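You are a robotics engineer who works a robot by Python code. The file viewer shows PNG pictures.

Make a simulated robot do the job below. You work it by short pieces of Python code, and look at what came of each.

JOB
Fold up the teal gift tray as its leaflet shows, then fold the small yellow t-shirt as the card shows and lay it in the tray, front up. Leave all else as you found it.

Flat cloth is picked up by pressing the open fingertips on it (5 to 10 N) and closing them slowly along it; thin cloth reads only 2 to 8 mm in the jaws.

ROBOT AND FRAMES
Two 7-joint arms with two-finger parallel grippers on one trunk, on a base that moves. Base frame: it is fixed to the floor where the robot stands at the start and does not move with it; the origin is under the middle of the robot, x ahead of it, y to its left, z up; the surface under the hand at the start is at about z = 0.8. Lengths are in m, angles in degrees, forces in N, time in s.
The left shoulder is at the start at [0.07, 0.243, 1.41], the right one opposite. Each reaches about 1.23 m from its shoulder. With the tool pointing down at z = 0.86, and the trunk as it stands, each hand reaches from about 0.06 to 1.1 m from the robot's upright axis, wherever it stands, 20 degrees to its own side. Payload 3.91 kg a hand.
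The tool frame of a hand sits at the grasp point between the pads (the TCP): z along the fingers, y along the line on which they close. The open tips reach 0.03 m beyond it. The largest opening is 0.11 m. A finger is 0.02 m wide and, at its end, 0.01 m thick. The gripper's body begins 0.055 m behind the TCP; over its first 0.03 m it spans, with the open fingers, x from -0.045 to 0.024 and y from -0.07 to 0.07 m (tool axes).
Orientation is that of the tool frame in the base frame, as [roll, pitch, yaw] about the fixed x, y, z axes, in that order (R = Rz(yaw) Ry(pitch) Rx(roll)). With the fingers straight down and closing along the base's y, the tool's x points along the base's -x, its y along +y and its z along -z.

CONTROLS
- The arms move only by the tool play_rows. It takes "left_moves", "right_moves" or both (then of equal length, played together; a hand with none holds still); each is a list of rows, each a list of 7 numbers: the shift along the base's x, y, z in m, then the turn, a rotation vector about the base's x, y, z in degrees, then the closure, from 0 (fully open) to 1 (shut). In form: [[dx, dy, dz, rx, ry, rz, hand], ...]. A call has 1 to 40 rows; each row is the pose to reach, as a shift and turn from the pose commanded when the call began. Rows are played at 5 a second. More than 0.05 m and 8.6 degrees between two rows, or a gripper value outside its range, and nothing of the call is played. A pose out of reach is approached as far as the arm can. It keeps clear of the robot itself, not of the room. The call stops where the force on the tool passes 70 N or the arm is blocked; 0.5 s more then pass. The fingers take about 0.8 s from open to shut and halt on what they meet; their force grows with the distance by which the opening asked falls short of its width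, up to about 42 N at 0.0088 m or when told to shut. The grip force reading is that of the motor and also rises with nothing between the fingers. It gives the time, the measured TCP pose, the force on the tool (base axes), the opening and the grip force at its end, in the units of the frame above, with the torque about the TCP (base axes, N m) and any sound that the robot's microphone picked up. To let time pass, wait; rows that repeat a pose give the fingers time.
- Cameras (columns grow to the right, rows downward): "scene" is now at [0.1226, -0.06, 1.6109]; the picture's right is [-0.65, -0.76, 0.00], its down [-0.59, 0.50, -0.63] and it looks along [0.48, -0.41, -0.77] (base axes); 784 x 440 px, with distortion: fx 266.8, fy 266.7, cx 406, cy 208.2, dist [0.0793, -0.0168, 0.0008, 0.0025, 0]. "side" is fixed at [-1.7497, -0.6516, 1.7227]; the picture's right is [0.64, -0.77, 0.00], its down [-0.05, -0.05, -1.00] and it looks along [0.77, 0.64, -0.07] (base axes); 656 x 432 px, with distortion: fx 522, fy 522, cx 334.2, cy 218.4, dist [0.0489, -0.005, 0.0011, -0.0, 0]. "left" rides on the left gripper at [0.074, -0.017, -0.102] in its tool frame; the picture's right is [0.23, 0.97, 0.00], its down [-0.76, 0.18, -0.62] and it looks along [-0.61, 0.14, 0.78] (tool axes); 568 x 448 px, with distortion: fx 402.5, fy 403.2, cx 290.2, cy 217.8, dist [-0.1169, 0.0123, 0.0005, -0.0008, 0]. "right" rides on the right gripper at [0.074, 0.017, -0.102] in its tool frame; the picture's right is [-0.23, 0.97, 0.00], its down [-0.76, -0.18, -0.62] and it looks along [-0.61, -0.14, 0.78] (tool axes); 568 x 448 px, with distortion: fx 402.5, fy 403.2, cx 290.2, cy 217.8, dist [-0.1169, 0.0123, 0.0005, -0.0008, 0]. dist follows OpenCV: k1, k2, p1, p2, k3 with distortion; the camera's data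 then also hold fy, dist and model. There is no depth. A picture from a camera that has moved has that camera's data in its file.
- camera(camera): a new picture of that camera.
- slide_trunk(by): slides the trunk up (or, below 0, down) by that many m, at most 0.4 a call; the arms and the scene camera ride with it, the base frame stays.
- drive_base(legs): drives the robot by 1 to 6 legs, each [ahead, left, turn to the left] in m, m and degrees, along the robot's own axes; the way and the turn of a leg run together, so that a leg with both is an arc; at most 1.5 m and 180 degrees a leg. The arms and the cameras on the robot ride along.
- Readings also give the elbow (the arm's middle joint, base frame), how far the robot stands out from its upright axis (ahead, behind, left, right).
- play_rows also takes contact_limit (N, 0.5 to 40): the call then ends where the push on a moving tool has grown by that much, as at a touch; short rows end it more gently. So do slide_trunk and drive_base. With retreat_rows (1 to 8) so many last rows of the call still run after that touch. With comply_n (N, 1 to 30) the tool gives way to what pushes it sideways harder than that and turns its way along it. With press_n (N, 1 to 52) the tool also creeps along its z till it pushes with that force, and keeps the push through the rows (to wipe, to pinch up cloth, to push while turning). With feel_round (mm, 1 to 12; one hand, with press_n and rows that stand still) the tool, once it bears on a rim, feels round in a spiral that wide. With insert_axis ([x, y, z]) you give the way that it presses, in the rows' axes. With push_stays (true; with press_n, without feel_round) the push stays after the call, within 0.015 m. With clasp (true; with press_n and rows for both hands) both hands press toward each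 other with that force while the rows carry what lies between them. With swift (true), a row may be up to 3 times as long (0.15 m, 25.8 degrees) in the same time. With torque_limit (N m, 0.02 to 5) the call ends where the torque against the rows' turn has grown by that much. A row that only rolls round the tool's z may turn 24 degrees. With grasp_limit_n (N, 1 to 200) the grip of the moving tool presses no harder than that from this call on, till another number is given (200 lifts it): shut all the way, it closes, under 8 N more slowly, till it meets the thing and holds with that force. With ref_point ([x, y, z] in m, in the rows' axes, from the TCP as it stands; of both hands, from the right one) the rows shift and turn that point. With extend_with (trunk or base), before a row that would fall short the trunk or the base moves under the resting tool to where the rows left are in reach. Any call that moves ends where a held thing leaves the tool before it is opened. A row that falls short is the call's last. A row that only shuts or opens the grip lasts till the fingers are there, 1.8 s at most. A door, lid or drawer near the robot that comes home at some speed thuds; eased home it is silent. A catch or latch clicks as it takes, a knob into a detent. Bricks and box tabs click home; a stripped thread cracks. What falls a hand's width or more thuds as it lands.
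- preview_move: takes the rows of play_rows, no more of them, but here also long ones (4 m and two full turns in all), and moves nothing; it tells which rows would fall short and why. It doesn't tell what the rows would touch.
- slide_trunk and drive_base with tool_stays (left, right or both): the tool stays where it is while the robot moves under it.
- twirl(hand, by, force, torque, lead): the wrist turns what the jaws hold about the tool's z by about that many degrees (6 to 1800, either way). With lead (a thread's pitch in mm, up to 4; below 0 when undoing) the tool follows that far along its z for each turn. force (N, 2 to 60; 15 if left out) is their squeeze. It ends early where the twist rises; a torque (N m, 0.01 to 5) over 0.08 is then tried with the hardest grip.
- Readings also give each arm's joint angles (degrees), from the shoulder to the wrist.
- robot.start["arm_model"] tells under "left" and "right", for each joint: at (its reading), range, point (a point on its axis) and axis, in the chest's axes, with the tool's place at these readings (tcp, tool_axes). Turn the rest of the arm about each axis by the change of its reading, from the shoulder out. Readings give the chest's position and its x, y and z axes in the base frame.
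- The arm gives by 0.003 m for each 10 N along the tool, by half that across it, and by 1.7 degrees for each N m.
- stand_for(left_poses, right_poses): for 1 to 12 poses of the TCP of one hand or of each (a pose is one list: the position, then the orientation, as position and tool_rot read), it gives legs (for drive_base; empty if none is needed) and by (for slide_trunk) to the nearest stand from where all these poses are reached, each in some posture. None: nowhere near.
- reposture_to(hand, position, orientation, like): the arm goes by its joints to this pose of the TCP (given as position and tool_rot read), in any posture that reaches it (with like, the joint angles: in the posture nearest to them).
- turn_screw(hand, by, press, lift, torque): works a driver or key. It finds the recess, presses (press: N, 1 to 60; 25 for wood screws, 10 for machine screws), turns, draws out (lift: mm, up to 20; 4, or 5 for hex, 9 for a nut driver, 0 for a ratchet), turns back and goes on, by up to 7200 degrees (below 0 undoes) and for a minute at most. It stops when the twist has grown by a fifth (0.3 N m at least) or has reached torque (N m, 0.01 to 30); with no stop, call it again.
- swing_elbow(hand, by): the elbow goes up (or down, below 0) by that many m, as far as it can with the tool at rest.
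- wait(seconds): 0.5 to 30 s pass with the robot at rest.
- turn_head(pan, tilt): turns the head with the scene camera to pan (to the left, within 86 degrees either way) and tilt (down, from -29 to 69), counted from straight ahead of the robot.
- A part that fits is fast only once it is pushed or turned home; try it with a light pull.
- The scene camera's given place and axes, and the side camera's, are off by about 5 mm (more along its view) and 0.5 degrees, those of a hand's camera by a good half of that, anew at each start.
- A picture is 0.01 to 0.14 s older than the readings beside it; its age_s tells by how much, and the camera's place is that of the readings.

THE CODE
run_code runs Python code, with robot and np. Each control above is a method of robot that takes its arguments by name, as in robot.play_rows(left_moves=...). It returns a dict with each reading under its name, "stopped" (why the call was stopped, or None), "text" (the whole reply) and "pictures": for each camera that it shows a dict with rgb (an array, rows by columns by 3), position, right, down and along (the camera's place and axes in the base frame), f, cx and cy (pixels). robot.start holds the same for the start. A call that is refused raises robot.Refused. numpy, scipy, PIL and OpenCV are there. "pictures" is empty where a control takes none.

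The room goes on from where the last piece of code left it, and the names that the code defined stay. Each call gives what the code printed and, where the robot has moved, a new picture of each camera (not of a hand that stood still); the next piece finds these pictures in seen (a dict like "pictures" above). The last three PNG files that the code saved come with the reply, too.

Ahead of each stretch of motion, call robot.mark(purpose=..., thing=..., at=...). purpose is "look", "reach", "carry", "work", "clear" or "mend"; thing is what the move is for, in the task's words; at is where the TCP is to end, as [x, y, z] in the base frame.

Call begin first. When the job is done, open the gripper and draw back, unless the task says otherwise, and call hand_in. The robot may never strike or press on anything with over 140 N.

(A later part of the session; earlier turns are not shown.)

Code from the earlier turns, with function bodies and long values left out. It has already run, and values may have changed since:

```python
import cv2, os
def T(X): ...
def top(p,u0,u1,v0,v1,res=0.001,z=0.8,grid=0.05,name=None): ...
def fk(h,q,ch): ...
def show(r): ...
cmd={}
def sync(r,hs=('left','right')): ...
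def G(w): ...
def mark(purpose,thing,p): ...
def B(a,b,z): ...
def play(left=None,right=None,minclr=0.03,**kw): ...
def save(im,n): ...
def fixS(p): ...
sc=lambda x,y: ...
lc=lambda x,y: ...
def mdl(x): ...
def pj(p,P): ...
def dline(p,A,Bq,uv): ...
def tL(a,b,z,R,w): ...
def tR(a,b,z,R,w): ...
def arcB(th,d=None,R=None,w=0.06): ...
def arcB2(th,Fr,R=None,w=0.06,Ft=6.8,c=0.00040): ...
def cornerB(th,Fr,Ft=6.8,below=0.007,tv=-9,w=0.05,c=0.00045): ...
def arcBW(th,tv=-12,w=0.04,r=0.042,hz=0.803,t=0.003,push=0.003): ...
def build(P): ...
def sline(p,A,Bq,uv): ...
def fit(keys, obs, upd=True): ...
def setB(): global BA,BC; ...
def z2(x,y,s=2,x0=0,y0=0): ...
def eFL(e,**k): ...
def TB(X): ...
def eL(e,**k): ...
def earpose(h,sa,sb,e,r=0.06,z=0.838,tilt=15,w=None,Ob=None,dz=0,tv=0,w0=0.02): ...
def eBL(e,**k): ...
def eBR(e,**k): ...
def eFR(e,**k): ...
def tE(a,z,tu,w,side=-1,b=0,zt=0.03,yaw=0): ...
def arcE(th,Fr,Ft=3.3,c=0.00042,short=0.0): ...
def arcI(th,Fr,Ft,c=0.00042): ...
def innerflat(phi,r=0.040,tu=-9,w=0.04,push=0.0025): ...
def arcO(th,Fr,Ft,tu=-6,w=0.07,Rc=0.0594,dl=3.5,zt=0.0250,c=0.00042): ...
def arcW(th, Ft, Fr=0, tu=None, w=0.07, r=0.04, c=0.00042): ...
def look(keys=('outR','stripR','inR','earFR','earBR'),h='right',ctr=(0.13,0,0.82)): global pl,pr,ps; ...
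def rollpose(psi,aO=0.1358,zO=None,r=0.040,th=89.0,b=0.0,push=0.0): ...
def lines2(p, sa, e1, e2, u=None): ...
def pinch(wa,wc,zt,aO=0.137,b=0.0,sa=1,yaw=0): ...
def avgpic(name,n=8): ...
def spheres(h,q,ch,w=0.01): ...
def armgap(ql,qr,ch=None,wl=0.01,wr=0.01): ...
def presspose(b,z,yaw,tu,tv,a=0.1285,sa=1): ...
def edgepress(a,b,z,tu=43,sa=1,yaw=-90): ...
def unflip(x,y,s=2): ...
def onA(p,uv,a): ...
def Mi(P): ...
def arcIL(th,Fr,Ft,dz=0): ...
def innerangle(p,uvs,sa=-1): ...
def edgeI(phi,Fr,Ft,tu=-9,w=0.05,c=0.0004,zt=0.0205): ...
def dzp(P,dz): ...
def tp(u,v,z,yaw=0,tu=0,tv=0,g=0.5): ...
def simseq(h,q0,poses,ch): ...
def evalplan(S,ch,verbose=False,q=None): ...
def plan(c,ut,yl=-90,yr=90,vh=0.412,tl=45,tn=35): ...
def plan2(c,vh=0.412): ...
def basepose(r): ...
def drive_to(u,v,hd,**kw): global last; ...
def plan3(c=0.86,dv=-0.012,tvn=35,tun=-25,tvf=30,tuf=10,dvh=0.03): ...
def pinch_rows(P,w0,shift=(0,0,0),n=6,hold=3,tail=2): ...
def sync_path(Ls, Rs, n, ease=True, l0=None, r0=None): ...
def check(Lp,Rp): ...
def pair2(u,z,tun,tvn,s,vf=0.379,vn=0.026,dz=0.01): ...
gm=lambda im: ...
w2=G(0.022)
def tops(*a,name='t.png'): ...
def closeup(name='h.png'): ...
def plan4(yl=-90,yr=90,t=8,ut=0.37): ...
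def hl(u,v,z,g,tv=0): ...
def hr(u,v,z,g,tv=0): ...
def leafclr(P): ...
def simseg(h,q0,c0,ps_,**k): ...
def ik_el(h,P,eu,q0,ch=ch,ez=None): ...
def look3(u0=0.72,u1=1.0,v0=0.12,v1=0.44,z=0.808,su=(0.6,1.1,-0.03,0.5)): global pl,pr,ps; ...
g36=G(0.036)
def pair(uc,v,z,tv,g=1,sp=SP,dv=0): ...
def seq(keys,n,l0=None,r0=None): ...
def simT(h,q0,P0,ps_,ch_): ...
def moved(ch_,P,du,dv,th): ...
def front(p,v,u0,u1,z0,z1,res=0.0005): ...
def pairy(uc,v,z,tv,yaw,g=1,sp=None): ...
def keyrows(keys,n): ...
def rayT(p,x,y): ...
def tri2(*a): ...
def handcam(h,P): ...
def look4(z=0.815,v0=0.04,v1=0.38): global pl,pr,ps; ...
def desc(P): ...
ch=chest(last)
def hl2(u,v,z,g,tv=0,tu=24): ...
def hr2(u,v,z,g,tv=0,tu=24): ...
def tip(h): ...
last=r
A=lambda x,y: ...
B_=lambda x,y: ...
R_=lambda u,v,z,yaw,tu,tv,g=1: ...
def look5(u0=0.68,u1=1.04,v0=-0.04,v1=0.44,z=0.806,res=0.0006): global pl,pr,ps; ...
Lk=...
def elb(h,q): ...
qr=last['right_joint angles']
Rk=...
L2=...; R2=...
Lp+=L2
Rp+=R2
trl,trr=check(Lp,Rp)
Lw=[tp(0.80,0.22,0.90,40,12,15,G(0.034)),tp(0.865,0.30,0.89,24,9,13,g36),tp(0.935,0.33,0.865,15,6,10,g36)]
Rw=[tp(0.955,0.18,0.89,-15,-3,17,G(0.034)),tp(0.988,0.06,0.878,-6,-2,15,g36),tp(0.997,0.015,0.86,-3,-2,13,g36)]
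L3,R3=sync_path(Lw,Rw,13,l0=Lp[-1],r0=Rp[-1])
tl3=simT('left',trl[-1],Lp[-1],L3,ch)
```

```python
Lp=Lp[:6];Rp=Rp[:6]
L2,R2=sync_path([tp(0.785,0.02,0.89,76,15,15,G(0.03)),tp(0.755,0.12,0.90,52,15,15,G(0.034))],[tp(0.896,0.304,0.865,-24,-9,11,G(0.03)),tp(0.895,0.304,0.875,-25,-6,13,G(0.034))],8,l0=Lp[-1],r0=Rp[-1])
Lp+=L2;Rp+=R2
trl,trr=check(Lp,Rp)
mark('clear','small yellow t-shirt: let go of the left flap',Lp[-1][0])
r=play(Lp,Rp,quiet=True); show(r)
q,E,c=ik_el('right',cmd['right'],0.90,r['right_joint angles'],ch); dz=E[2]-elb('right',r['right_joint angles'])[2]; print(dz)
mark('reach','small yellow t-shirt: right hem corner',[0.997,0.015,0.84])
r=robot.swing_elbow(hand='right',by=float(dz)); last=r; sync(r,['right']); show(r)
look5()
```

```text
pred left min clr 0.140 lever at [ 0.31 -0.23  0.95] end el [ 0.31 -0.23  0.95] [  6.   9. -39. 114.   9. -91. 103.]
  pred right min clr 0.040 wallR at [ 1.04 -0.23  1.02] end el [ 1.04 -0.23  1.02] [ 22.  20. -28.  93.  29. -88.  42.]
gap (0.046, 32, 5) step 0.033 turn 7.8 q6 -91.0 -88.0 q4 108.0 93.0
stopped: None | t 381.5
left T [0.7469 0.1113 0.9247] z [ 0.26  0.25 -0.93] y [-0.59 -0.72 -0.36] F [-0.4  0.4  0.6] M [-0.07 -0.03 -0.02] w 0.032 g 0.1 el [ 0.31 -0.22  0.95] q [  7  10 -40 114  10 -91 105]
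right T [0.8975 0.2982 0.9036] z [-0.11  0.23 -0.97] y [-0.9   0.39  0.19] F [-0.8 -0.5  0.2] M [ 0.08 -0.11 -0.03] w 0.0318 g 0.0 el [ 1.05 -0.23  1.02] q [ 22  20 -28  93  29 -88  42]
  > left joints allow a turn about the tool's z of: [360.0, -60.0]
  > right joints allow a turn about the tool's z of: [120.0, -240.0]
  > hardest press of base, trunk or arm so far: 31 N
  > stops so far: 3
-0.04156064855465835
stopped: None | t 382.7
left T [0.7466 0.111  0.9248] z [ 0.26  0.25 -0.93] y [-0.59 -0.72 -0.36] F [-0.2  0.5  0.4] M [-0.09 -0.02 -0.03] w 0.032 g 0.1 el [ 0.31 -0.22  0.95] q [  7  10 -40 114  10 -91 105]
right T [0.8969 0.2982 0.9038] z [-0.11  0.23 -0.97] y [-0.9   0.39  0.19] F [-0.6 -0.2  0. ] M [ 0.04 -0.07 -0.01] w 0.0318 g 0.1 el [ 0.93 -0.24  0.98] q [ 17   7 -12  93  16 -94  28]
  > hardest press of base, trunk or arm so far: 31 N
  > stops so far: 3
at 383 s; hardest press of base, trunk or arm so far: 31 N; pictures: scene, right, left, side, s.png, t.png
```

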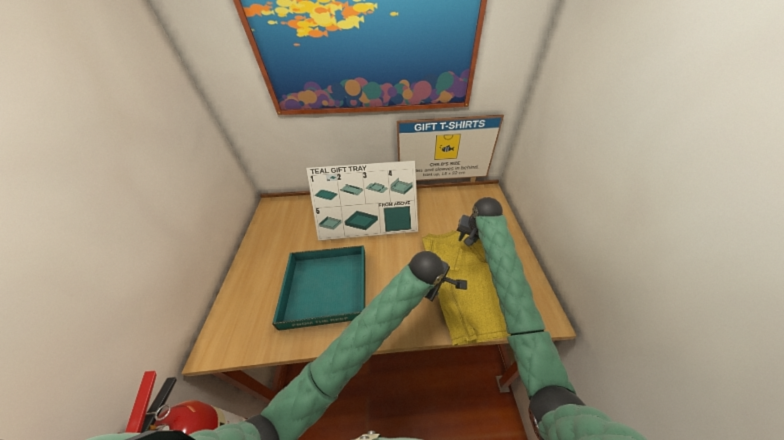

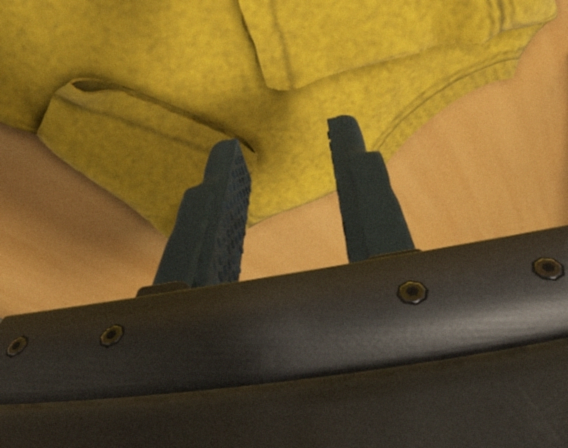

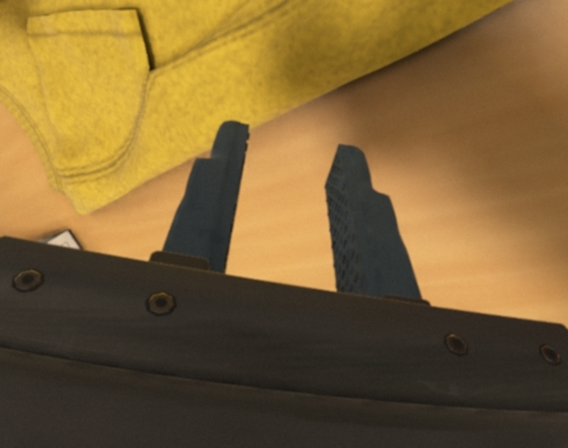

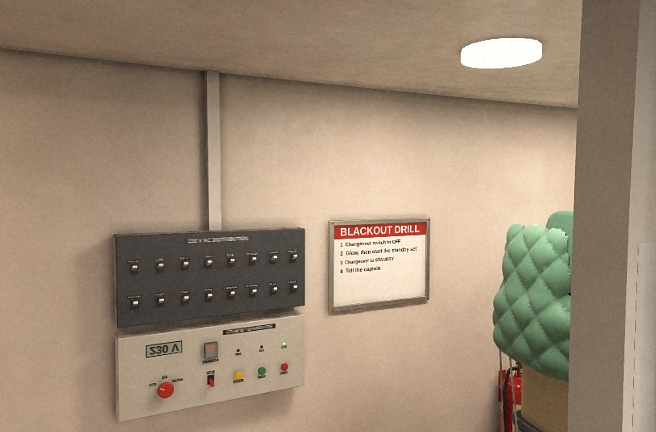

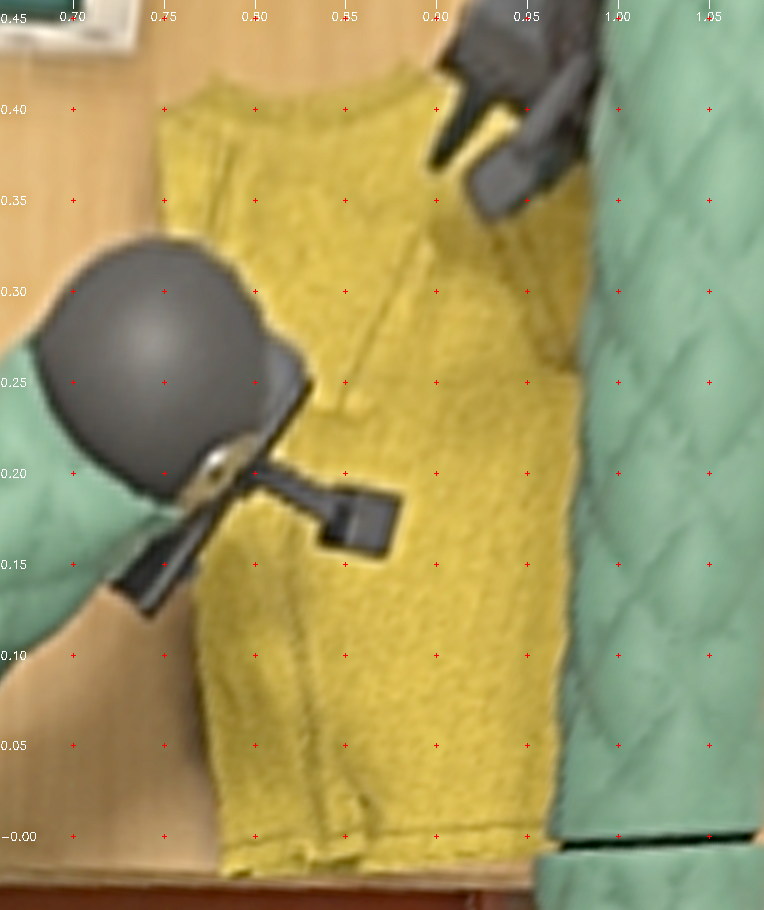

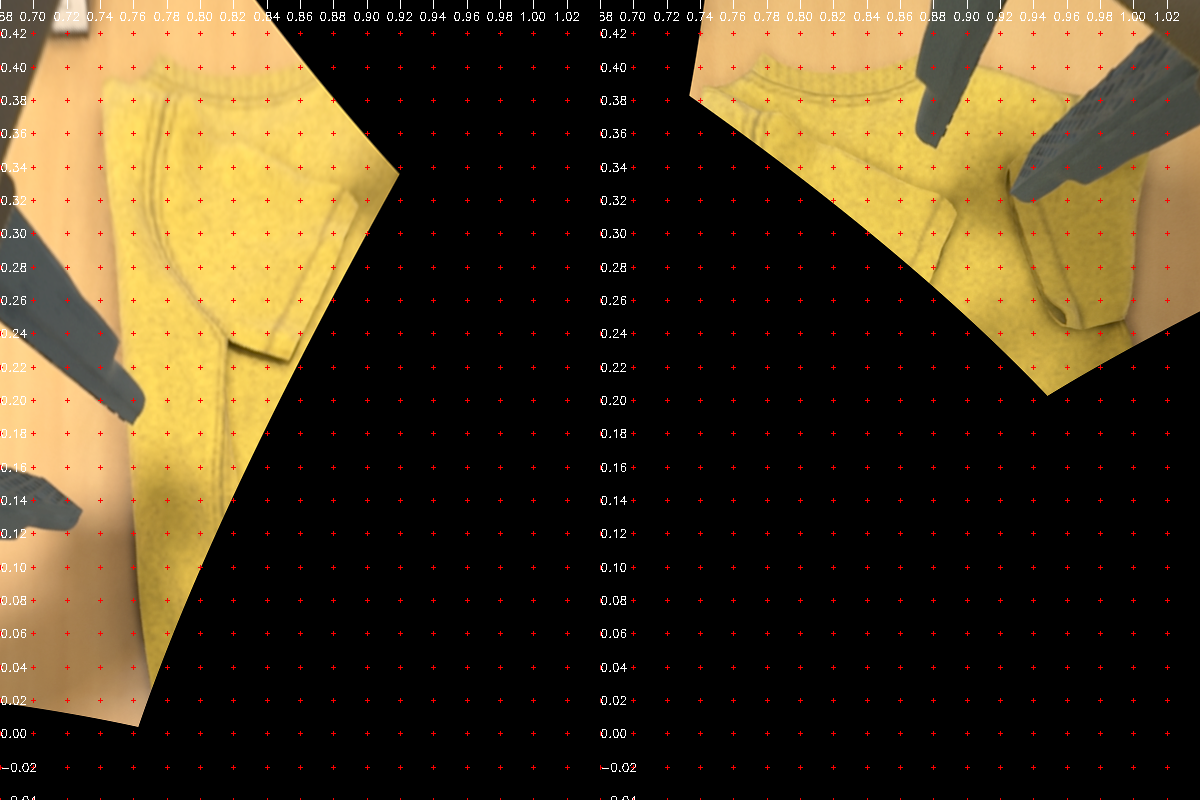

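```python
Lw=[tp(0.79,0.22,0.90,38,12,15,G(0.034)),tp(0.86,0.30,0.89,24,9,13,g36),tp(0.935,0.33,0.865,15,6,10,g36)]
for yw,tu in ((-3,-2),(-15,-2),(-15,4),(-25,2),(-8,6)):
    Rw=[tp(0.95,0.18,0.89,(yw-25)/2,tu-1,17,G(0.034)),tp(0.985,0.06,0.878,yw-1,tu,15,g36),tp(0.997,0.015,0.86,yw,tu,13,g36)]
    L3,R3=sync_path(Lw,Rw,13)
    tl3=simT('left',last['left_joint angles'],cmd['left'],L3,ch); tr=simT('right',last['right_joint angles'],cmd['right'],R3,ch)
    print(yw,tu,'max u %.3f'%max(elb('right',x)[0] for x in tr),elb('right',tr[-1]).round(2),'q6',tr[:,5].min().round(),tl3[:,5].min().round(),'gap',min(armgap(a,b,ch,0.03,0.03)[0] for a,b in zip(tl3,tr)))
```

```text
-3 -2 max u 1.055 [ 1.05 -0.53  1.  ] q6 -94.0 -91.0 gap 0.041
-15 -2 max u 1.020 [ 1.02 -0.53  0.99] q6 -95.0 -91.0 gap 0.041
-15 4 max u 1.028 [ 1.03 -0.53  0.99] q6 -95.0 -91.0 gap 0.03
-25 2 max u 0.995 [ 1.   -0.53  0.98] q6 -95.0 -91.0 gap 0.028
-8 6 max u 1.052 [ 1.05 -0.53  1.  ] q6 -95.0 -91.0 gap 0.03
at 383 s; hardest press of base, trunk or arm so far: 31 N; pictures: none, as the robot has not moved
```

```python
yw,tu=-14,-2
Rw=[tp(0.95,0.18,0.89,(yw-25)/2,tu-1,17,G(0.034)),tp(0.985,0.06,0.878,yw-1,tu,15,g36),tp(0.997,0.015,0.86,yw,tu,13,g36)]
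L3,R3=sync_path(Lw,Rw,13)
check(L3,R3)
mark('reach','small yellow t-shirt: right sleeve and right hem corner',L3[-1][0])
r=play(L3,R3,quiet=True); show(r)
ps=fixS(avgpic('scene')); pl=avgpic('left'); pr=avgpic('right')
pl2=dict(pl,rgb=gm(pl['rgb'])); pr2=dict(pr,rgb=gm(pr['rgb']))
tops((pl2,0.85,1.05,0.22,0.43,0.00033,0.805,0.02),(pr2,0.88,1.08,-0.05,0.16,0.00033,0.803,0.02))
```

```text
pred left min clr 0.128 lever at [ 0.31 -0.21  0.95] end el [0.49 0.   1.07] [ 37.  -4. -50.  67.  20. -84.  72.]
  pred right min clr 0.064 wallR at [ 1.02 -0.53  0.99] end el [ 1.02 -0.53  0.99] [-14.  22.  -3. 122.  22. -91.  18.]
gap (0.041, 32, 31) step 0.045 turn 4.6 q6 -91.0 -95.0 q4 67.0 122.0
stopped: None | t 386.4
left T [0.9326 0.3232 0.8911] z [ 0.1   0.17 -0.98] y [-0.96 -0.24 -0.14] F [-0.3  0.4  0.4] M [-0.08 -0.04 -0.01] w 0.035 g 0.0 el [0.49 0.   1.07] q [ 38  -4 -50  67  20 -84  72]
right T [0.9995 0.0084 0.8891] z [-0.04  0.23 -0.97] y [-0.97  0.23  0.09] F [-0.7 -0.3 -0.1] M [ 0.05 -0.1  -0.02] w 0.0349 g 0.1 el [ 1.02 -0.53  0.98] q [-14  22  -3 122  22 -91  18]
  > left joints allow a turn about the tool's z of: [270.0, -60.0]
  > right joints allow a turn about the tool's z of: [80.0, -240.0]
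  > hardest press of base, trunk or arm so far: 31 N
  > stops so far: 3
at 386 s; hardest press of base, trunk or arm so far: 31 N; pictures: scene, right, left, side, t.png
```

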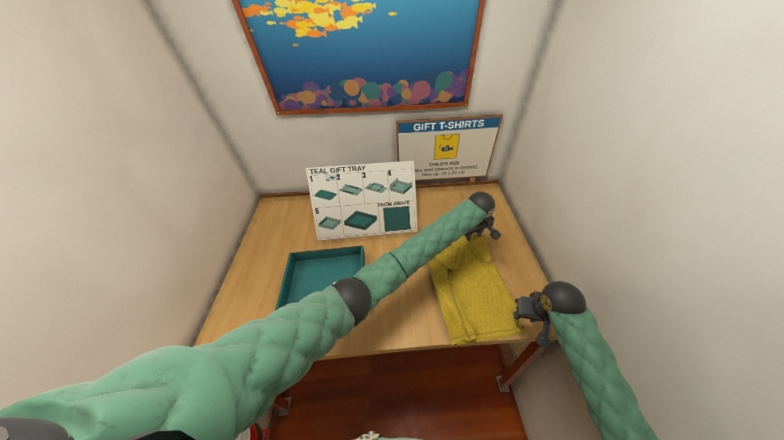

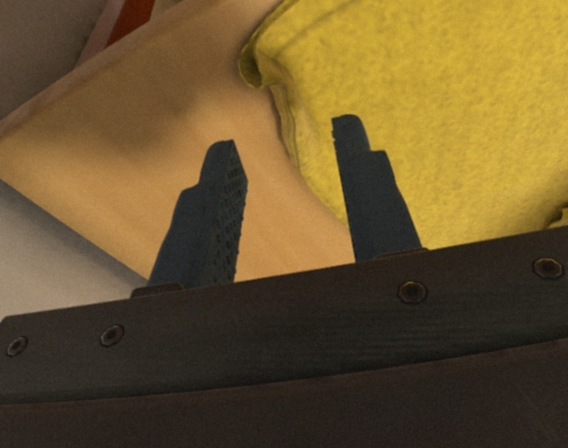

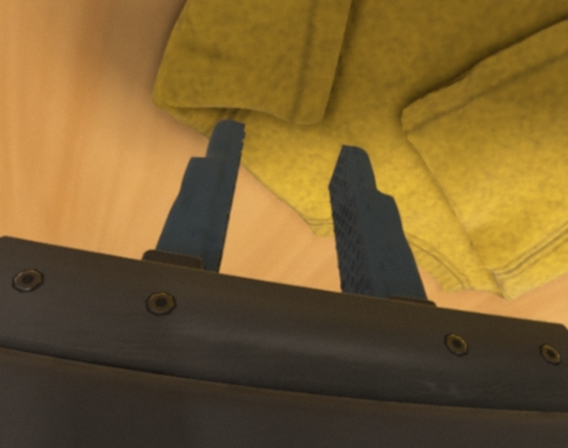

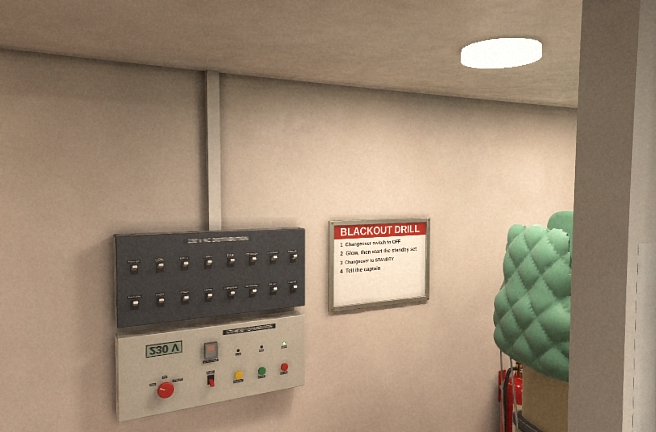

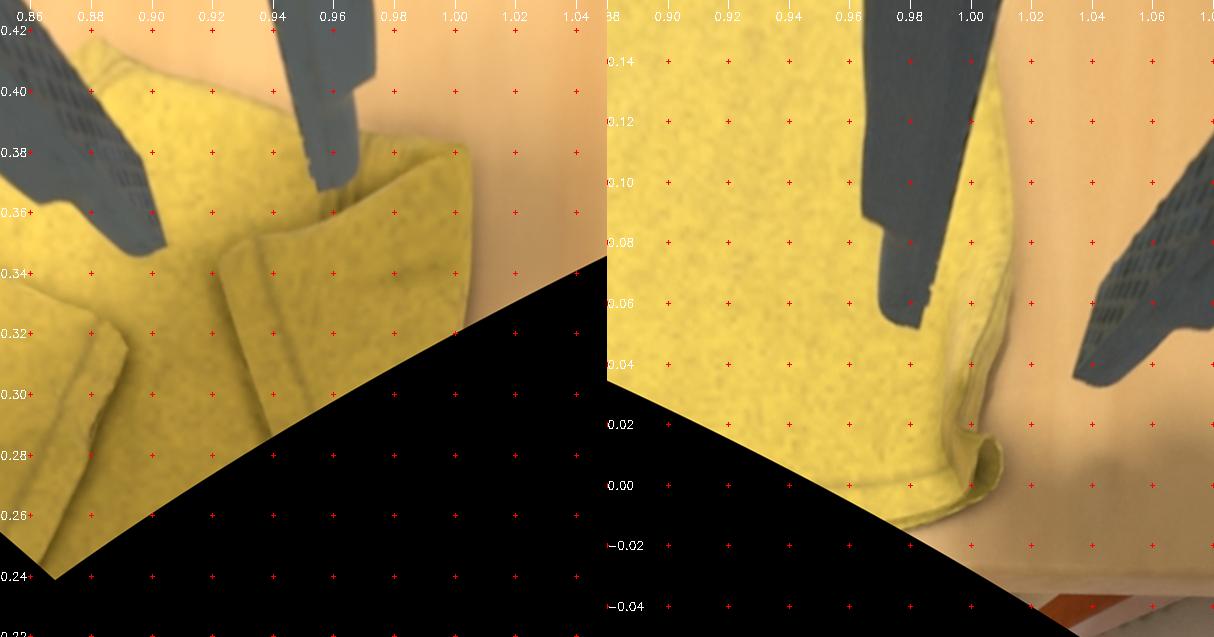

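```python
PL=tp(0.934,0.333,0.8075,15,3,4,g36); PR=tp(0.997,0.005,0.807,-14,-2,6,g36)
Lp,Rp=sync_path([PL],[PR],5)
for i,w in enumerate((0.029,0.022,0.015,0.008,0.0,0.0)):
    s=min(1,(i+1)/5); Lp.append((PL[0]+np.array([0.006,0.0015,0])*s,PL[1],G(w))); Rp.append((PR[0]+np.array([-0.003,0.0007,0])*s,PR[1],G(w)))
trl,trr=check(Lp,Rp); assert trr[:,5].min()>-99
mark('reach','small yellow t-shirt: right sleeve and right hem corner',PL[0])
r=play(Lp,Rp,quiet=True); show(r)
pl=avgpic('left'); pr=avgpic('right'); closeup()
```

```text
pred left min clr 0.188 wallR at [0.53 0.01 1.09] end el [0.53 0.01 1.09] [ 40.  -8. -49.  54.  23. -82.  69.]
  pred right min clr 0.065 wallR at [ 1.02 -0.53  0.99] end el [ 1.02 -0.52  0.98] [-13.  21.  -6. 116.  21. -93.  18.]
gap (0.156, 32, 30) step 0.017 turn 2.1 q6 -84.0 -93.0 q4 54.0 121.0
stopped: None | t 388.7
left T [0.9383 0.3305 0.8346] z [ 0.05  0.07 -1.  ] y [-0.96 -0.26 -0.06] F [-0.4  0.   1.1] M [-0.03 -0.04  0.  ] w 0.0042 g 28.9 el [0.53 0.01 1.09] q [ 40  -8 -49  54  23 -82  69]
right T [0.9967 0.0024 0.8367] z [-0.04  0.1  -0.99] y [-0.97  0.23  0.06] F [-0.8 -0.3  0.3] M [ 0.09 -0.11  0.  ] w 0.0029 g 29.4 el [ 1.02 -0.52  0.98] q [-12  22  -6 116  21 -93  18]
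  > left joints allow a turn about the tool's z of: [260.0, -70.0]
  > right joints allow a turn about the tool's z of: [90.0, -230.0]
  > hardest press of base, trunk or arm so far: 31 N
  > stops so far: 3
at 389 s; hardest press of base, trunk or arm so far: 31 N; pictures: scene, right, left, side, h.png
```

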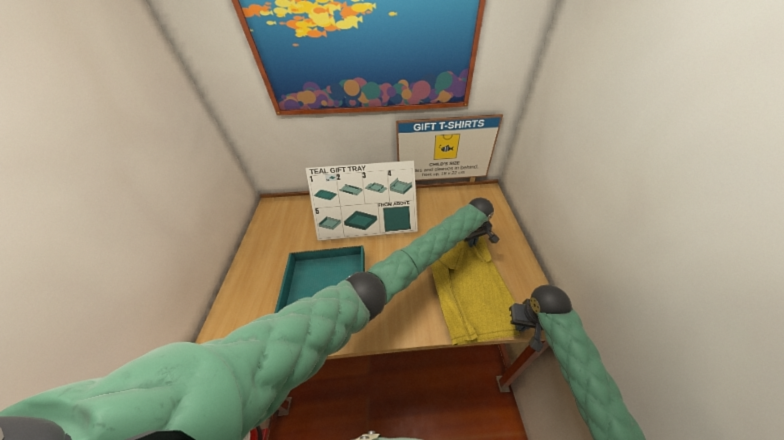

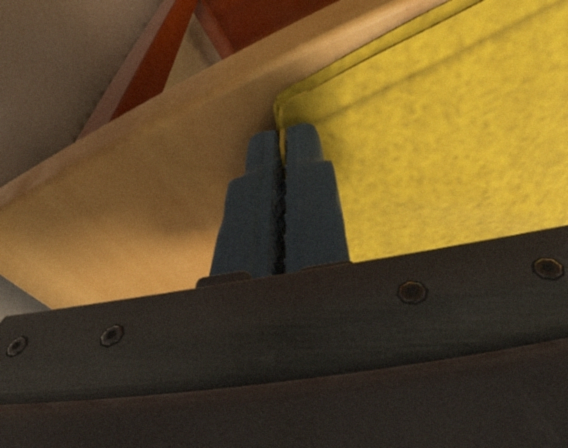

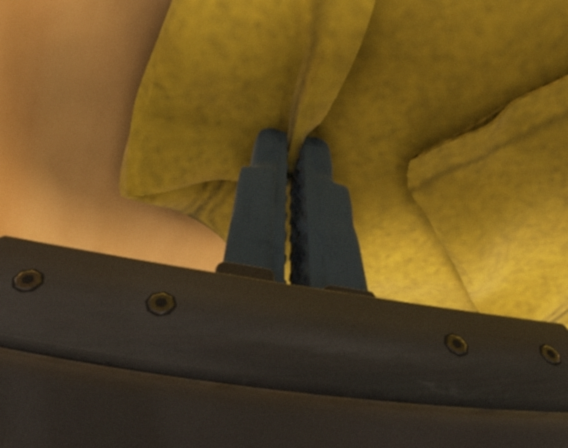

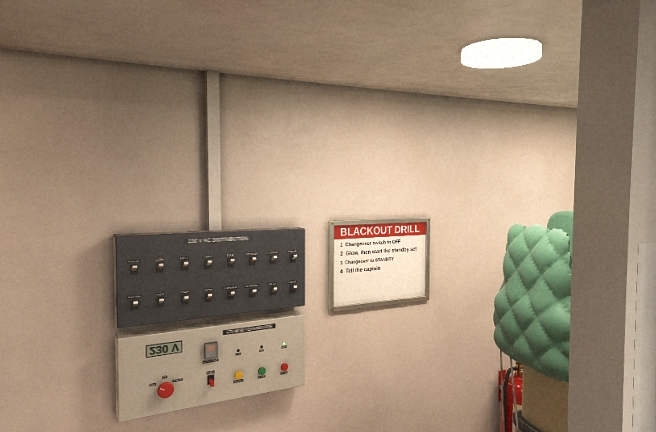

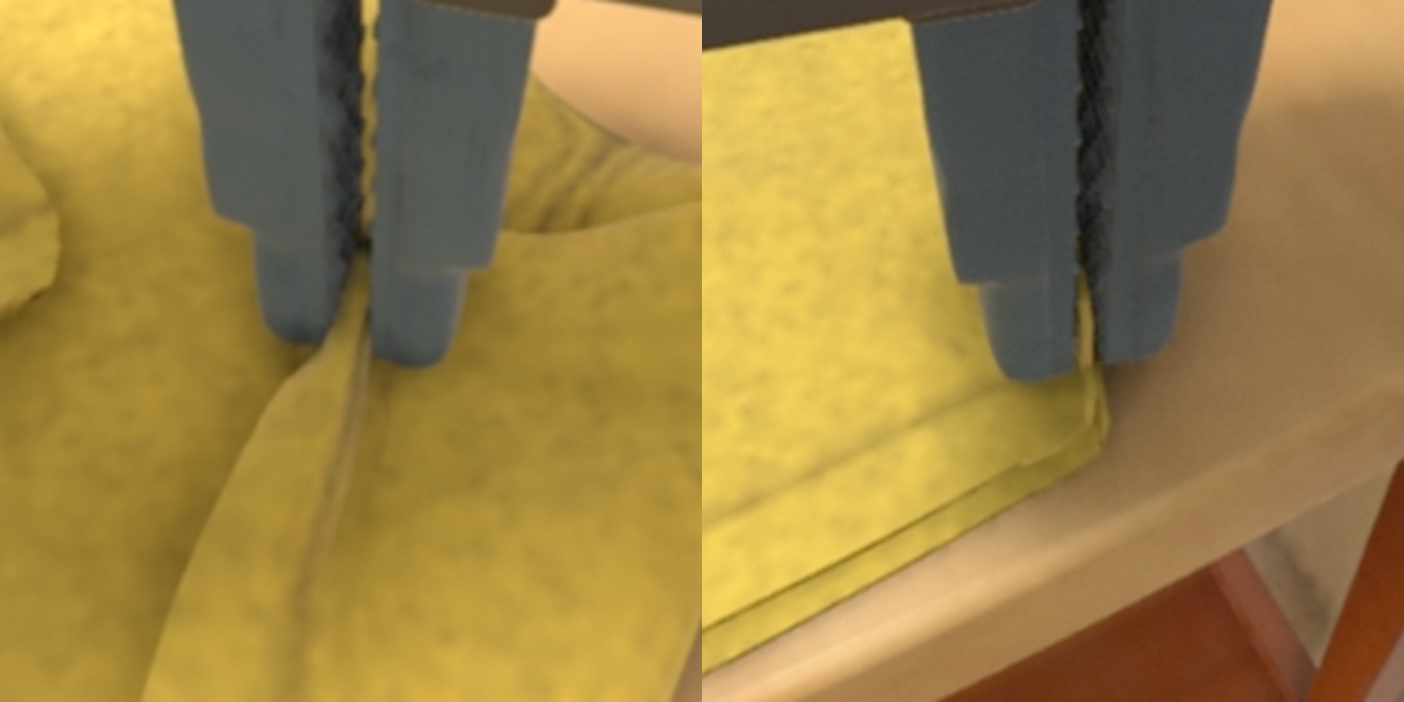

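```python
Lw=[tp(0.938,0.326,0.865,17,3,9,1),tp(0.930,0.317,0.925,21,5,15,1),tp(0.875,0.312,0.912,24,10,14,1),tp(0.820,0.307,0.858,27,15,9,1),tp(0.793,0.304,0.826,28,18,7,1)]
Rw=[tp(0.985,0.004,0.828,-13,0,8,1),tp(0.952,0.002,0.850,-11,5,11,1),tp(0.928,0.001,0.844,-9,11,11,1),tp(0.910,0.0,0.830,-8,16,10,1),tp(0.902,-0.001,0.820,-7,19,9,1)]
Lp,Rp=sync_path(Lw,Rw,18)
trl,trr=check(Lp,Rp); print(trl.min(0).round(),trr.min(0).round(),min(leafclr(P) for P in Lp))
assert trr[:,5].min()>-99 and trl[:,5].min()>-99 and max(elb('right',q)[0] for q in trr)<1.05
mark('work','small yellow t-shirt: fold the right side and sleeve in',Lp[-1][0])
r=play(Lp,Rp,quiet=True); show(r)
look5()
```

```text
pred left min clr 0.134 table at [ 0.35 -0.07  1.  ] end el [ 0.35 -0.07  1.  ] [ 25.   8. -40.  84.  28. -80.  75.]
  pred right min clr 0.064 wallR at [ 1.02 -0.52  0.98] end el [ 0.99 -0.51  0.97] [-11.  19. -24. 120.  -9. -98.  24.]
gap (0.164, 32, 30) step 0.031 turn 2.8 q6 -91.0 -98.0 q4 56.0 124.0
[ 25.  -8. -50.  56.  16. -91.  70.] [-14.  19. -24. 116.  -9. -98.  18.] 0.1342288404240717
stopped: None | t 393.3
left T [0.7836 0.2988 0.8514] z [ 0.31  0.12 -0.94] y [-0.84 -0.43 -0.33] F [-0.4  0.   0.4] M [-0.04 -0.05 -0.06] w 0.0042 g 28.8 el [ 0.36 -0.07  1.  ] q [ 25   8 -40  83  28 -79  76]
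right T [ 0.8937 -0.0053  0.8479] z [ 0.32  0.15 -0.94] y [-0.94  0.17 -0.3 ] F [-0.4 -0.1  0.1] M [ 0.01  0.01 -0.01] w 0.0029 g 29.1 el [ 0.99 -0.51  0.97] q [-11  19 -24 120  -8 -98  25]
  > left joints allow a turn about the tool's z of: [300.0, -80.0]
  > right joints allow a turn about the tool's z of: [60.0, -280.0]
  > hardest press of base, trunk or arm so far: 31 N
  > stops so far: 3
at 393 s; hardest press of base, trunk or arm so far: 31 N; pictures: scene, right, left, side, s.png, t.png
```

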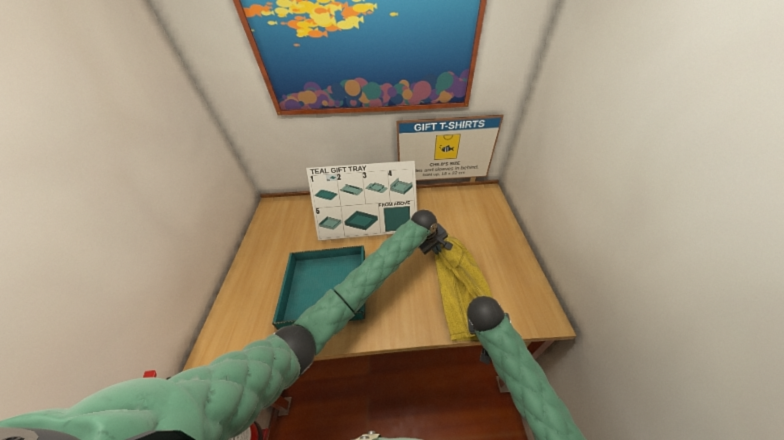

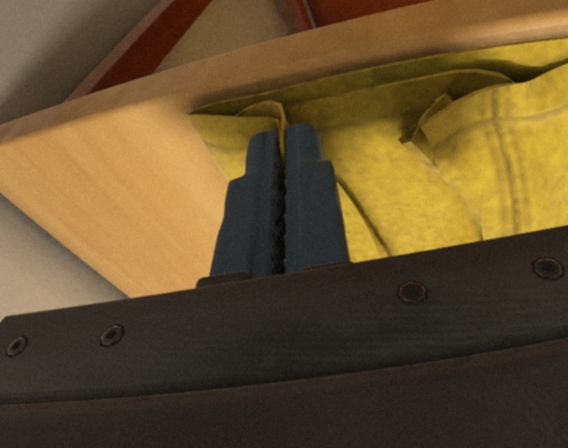

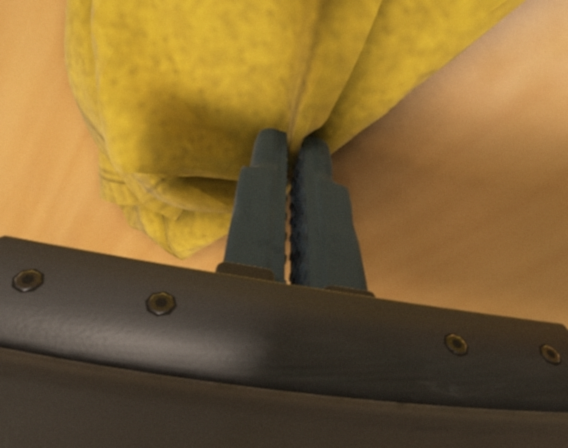

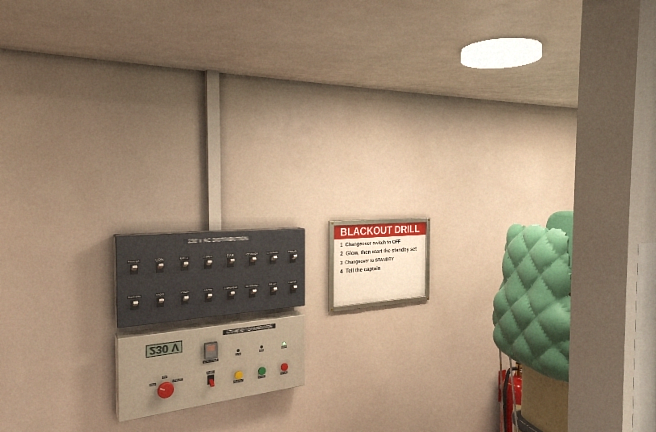

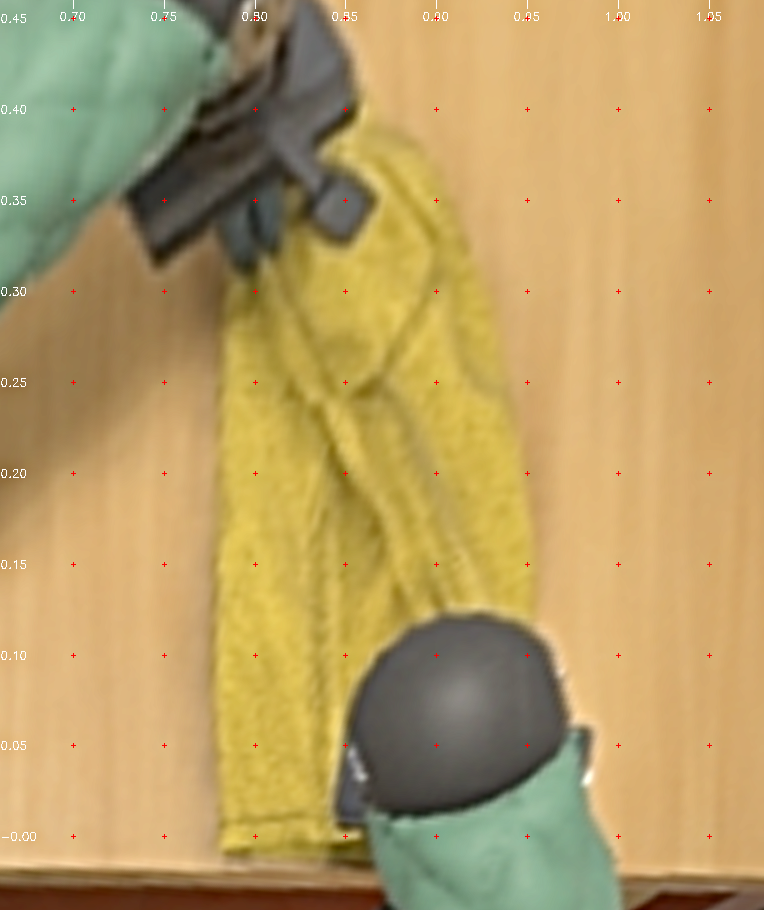

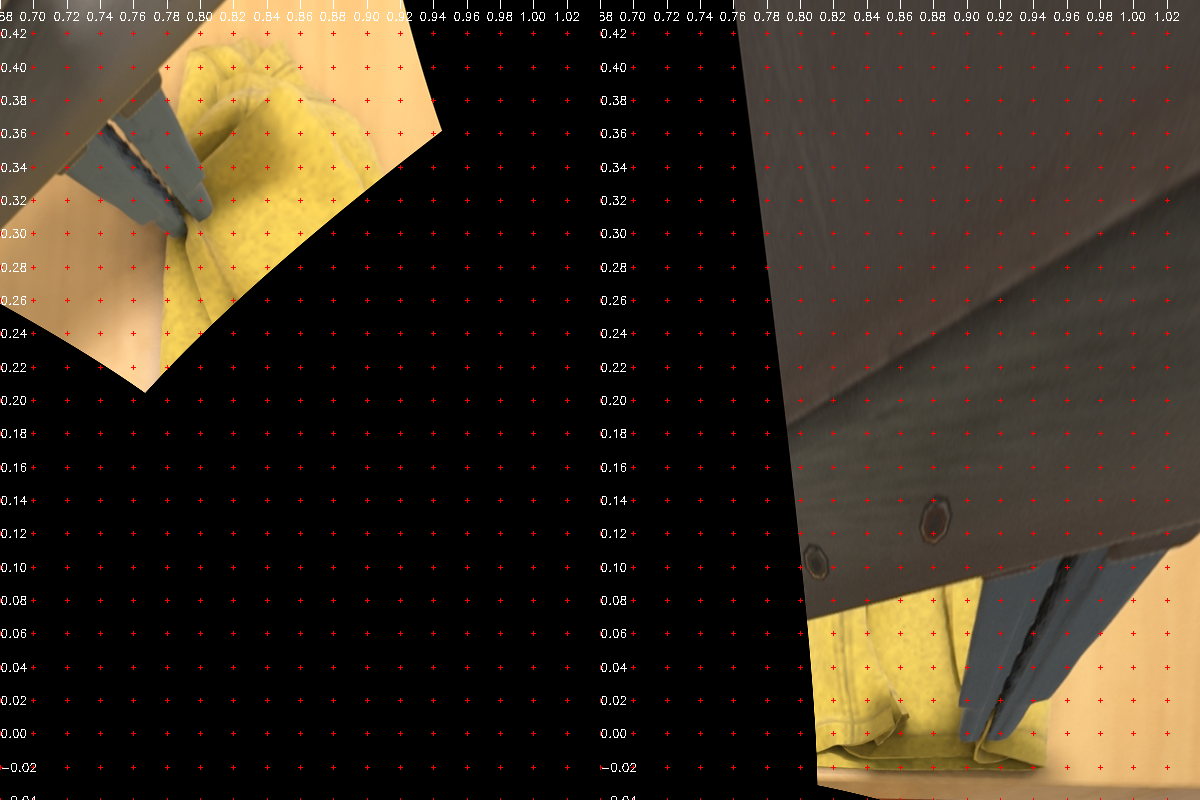

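```python
pl=avgpic('left',12)
save(cv2.resize(gm(pl['rgb'])[0:280,40:420],None,fx=3,fy=3,interpolation=cv2.INTER_CUBIC),'h.png')
top(dict(pl,rgb=gm(pl['rgb'])),0.74,0.96,0.22,0.44,0.00025,0.812,0.02,'t.png')
```

```text
at 393 s; hardest press of base, trunk or arm so far: 31 N; pictures: h.png, t.png
```

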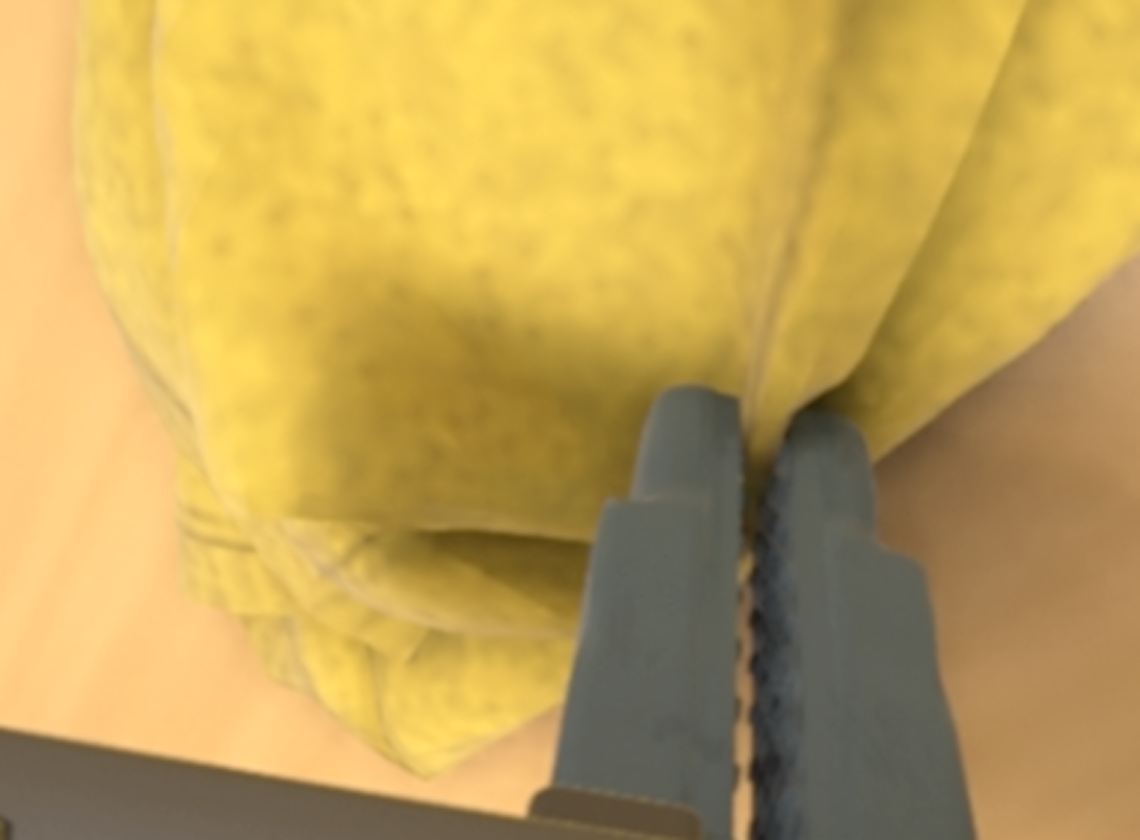

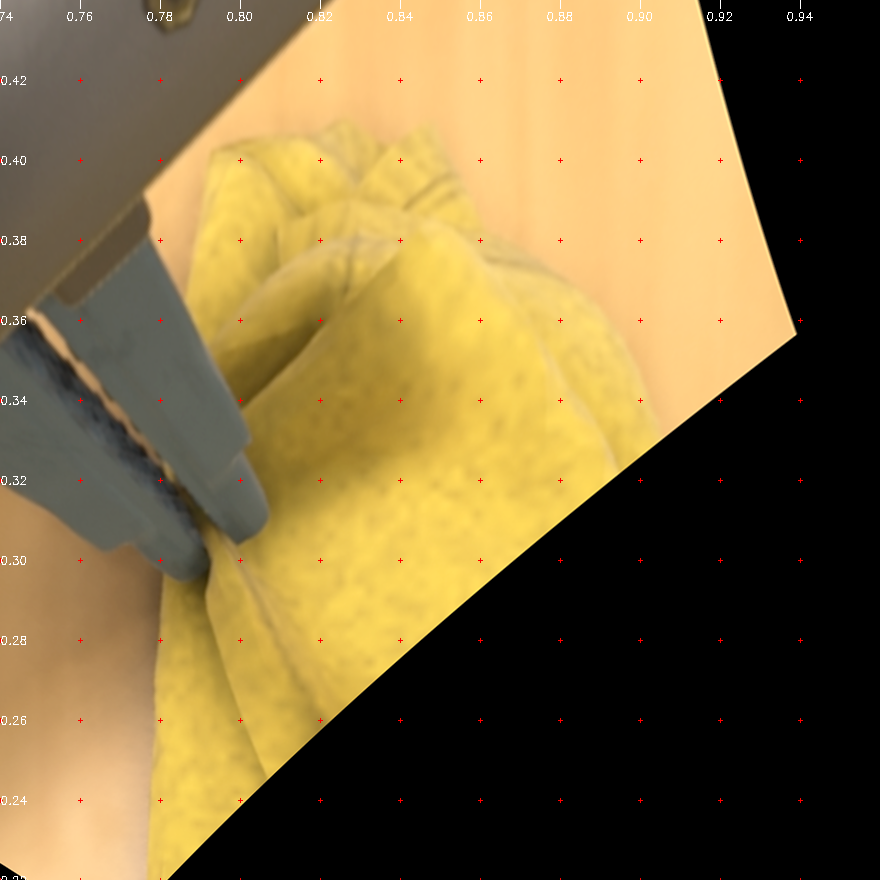

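```python
Lw=[tp(0.835,0.310,0.865,25,14,9,1),tp(0.895,0.320,0.885,20,8,12,1),tp(0.955,0.333,0.855,14,2,9,1),tp(0.987,0.342,0.817,10,-2,6,1)]
Rw=[tp(0.922,0.002,0.840,-9,13,10,1),tp(0.953,0.006,0.850,-12,6,11,1),tp(0.990,0.012,0.834,-16,0,10,1),tp(1.008,0.017,0.816,-18,-3,9,1)]
Lp,Rp=sync_path(Lw,Rw,15)
trl,trr=check(Lp,Rp); print(trl.min(0).round(),trr.min(0).round(),min(leafclr(P) for P in Lp))
assert trr[:,5].min()>-99 and trl[:,5].min()>-99 and max(elb('right',q)[0] for q in trr)<1.05
mark('mend','flatten the shoulders again',Lp[-1][0])
r=play(Lp,Rp,quiet=True); show(r)
look5(u0=0.72,u1=1.08)
```

```text
pred left min clr 0.122 wallR at [0.59 0.03 1.14] end el [0.59 0.03 1.14] [ 47. -13. -59.  42.  27. -79.  69.]
  pred right min clr 0.075 wallR at [ 1.01 -0.52  0.98] end el [ 1.01 -0.52  0.98] [-12.  21.  -3. 115.  23. -91.  19.]
gap (0.158, 32, 30) step 0.026 turn 3.3 q6 -86.0 -98.0 q4 42.0 123.0
[ 25. -13. -59.  42.  19. -86.  69.] [-13.  19. -23. 115.  -7. -98.  19.] 0.13782358780869244
stopped: None | t 397.4
left T [0.9883 0.3373 0.8436] z [-0.04  0.1  -0.99] y [-0.98 -0.18  0.02] F [-0.3  0.2  0.3] M [-0.04 -0.04  0.03] w 0.0042 g 28.4 el [0.6  0.02 1.13] q [ 45 -15 -52  42  20 -81  66]
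right T [1.0104 0.0123 0.8452] z [-0.05  0.16 -0.99] y [-0.95  0.3   0.1 ] F [-0.6 -0.4  0. ] M [ 0.05 -0.09  0.  ] w 0.0029 g 29.2 el [ 1.01 -0.52  0.98] q [-13  20  -3 116  22 -91  19]
  > left joints allow a turn about the tool's z of: [250.0, -40.0]
  > right joints allow a turn about the tool's z of: [80.0, -240.0]
  > hardest press of base, trunk or arm so far: 31 N
  > stops so far: 3
at 397 s; hardest press of base, trunk or arm so far: 31 N; pictures: scene, right, left, side, s.png, t.png
```

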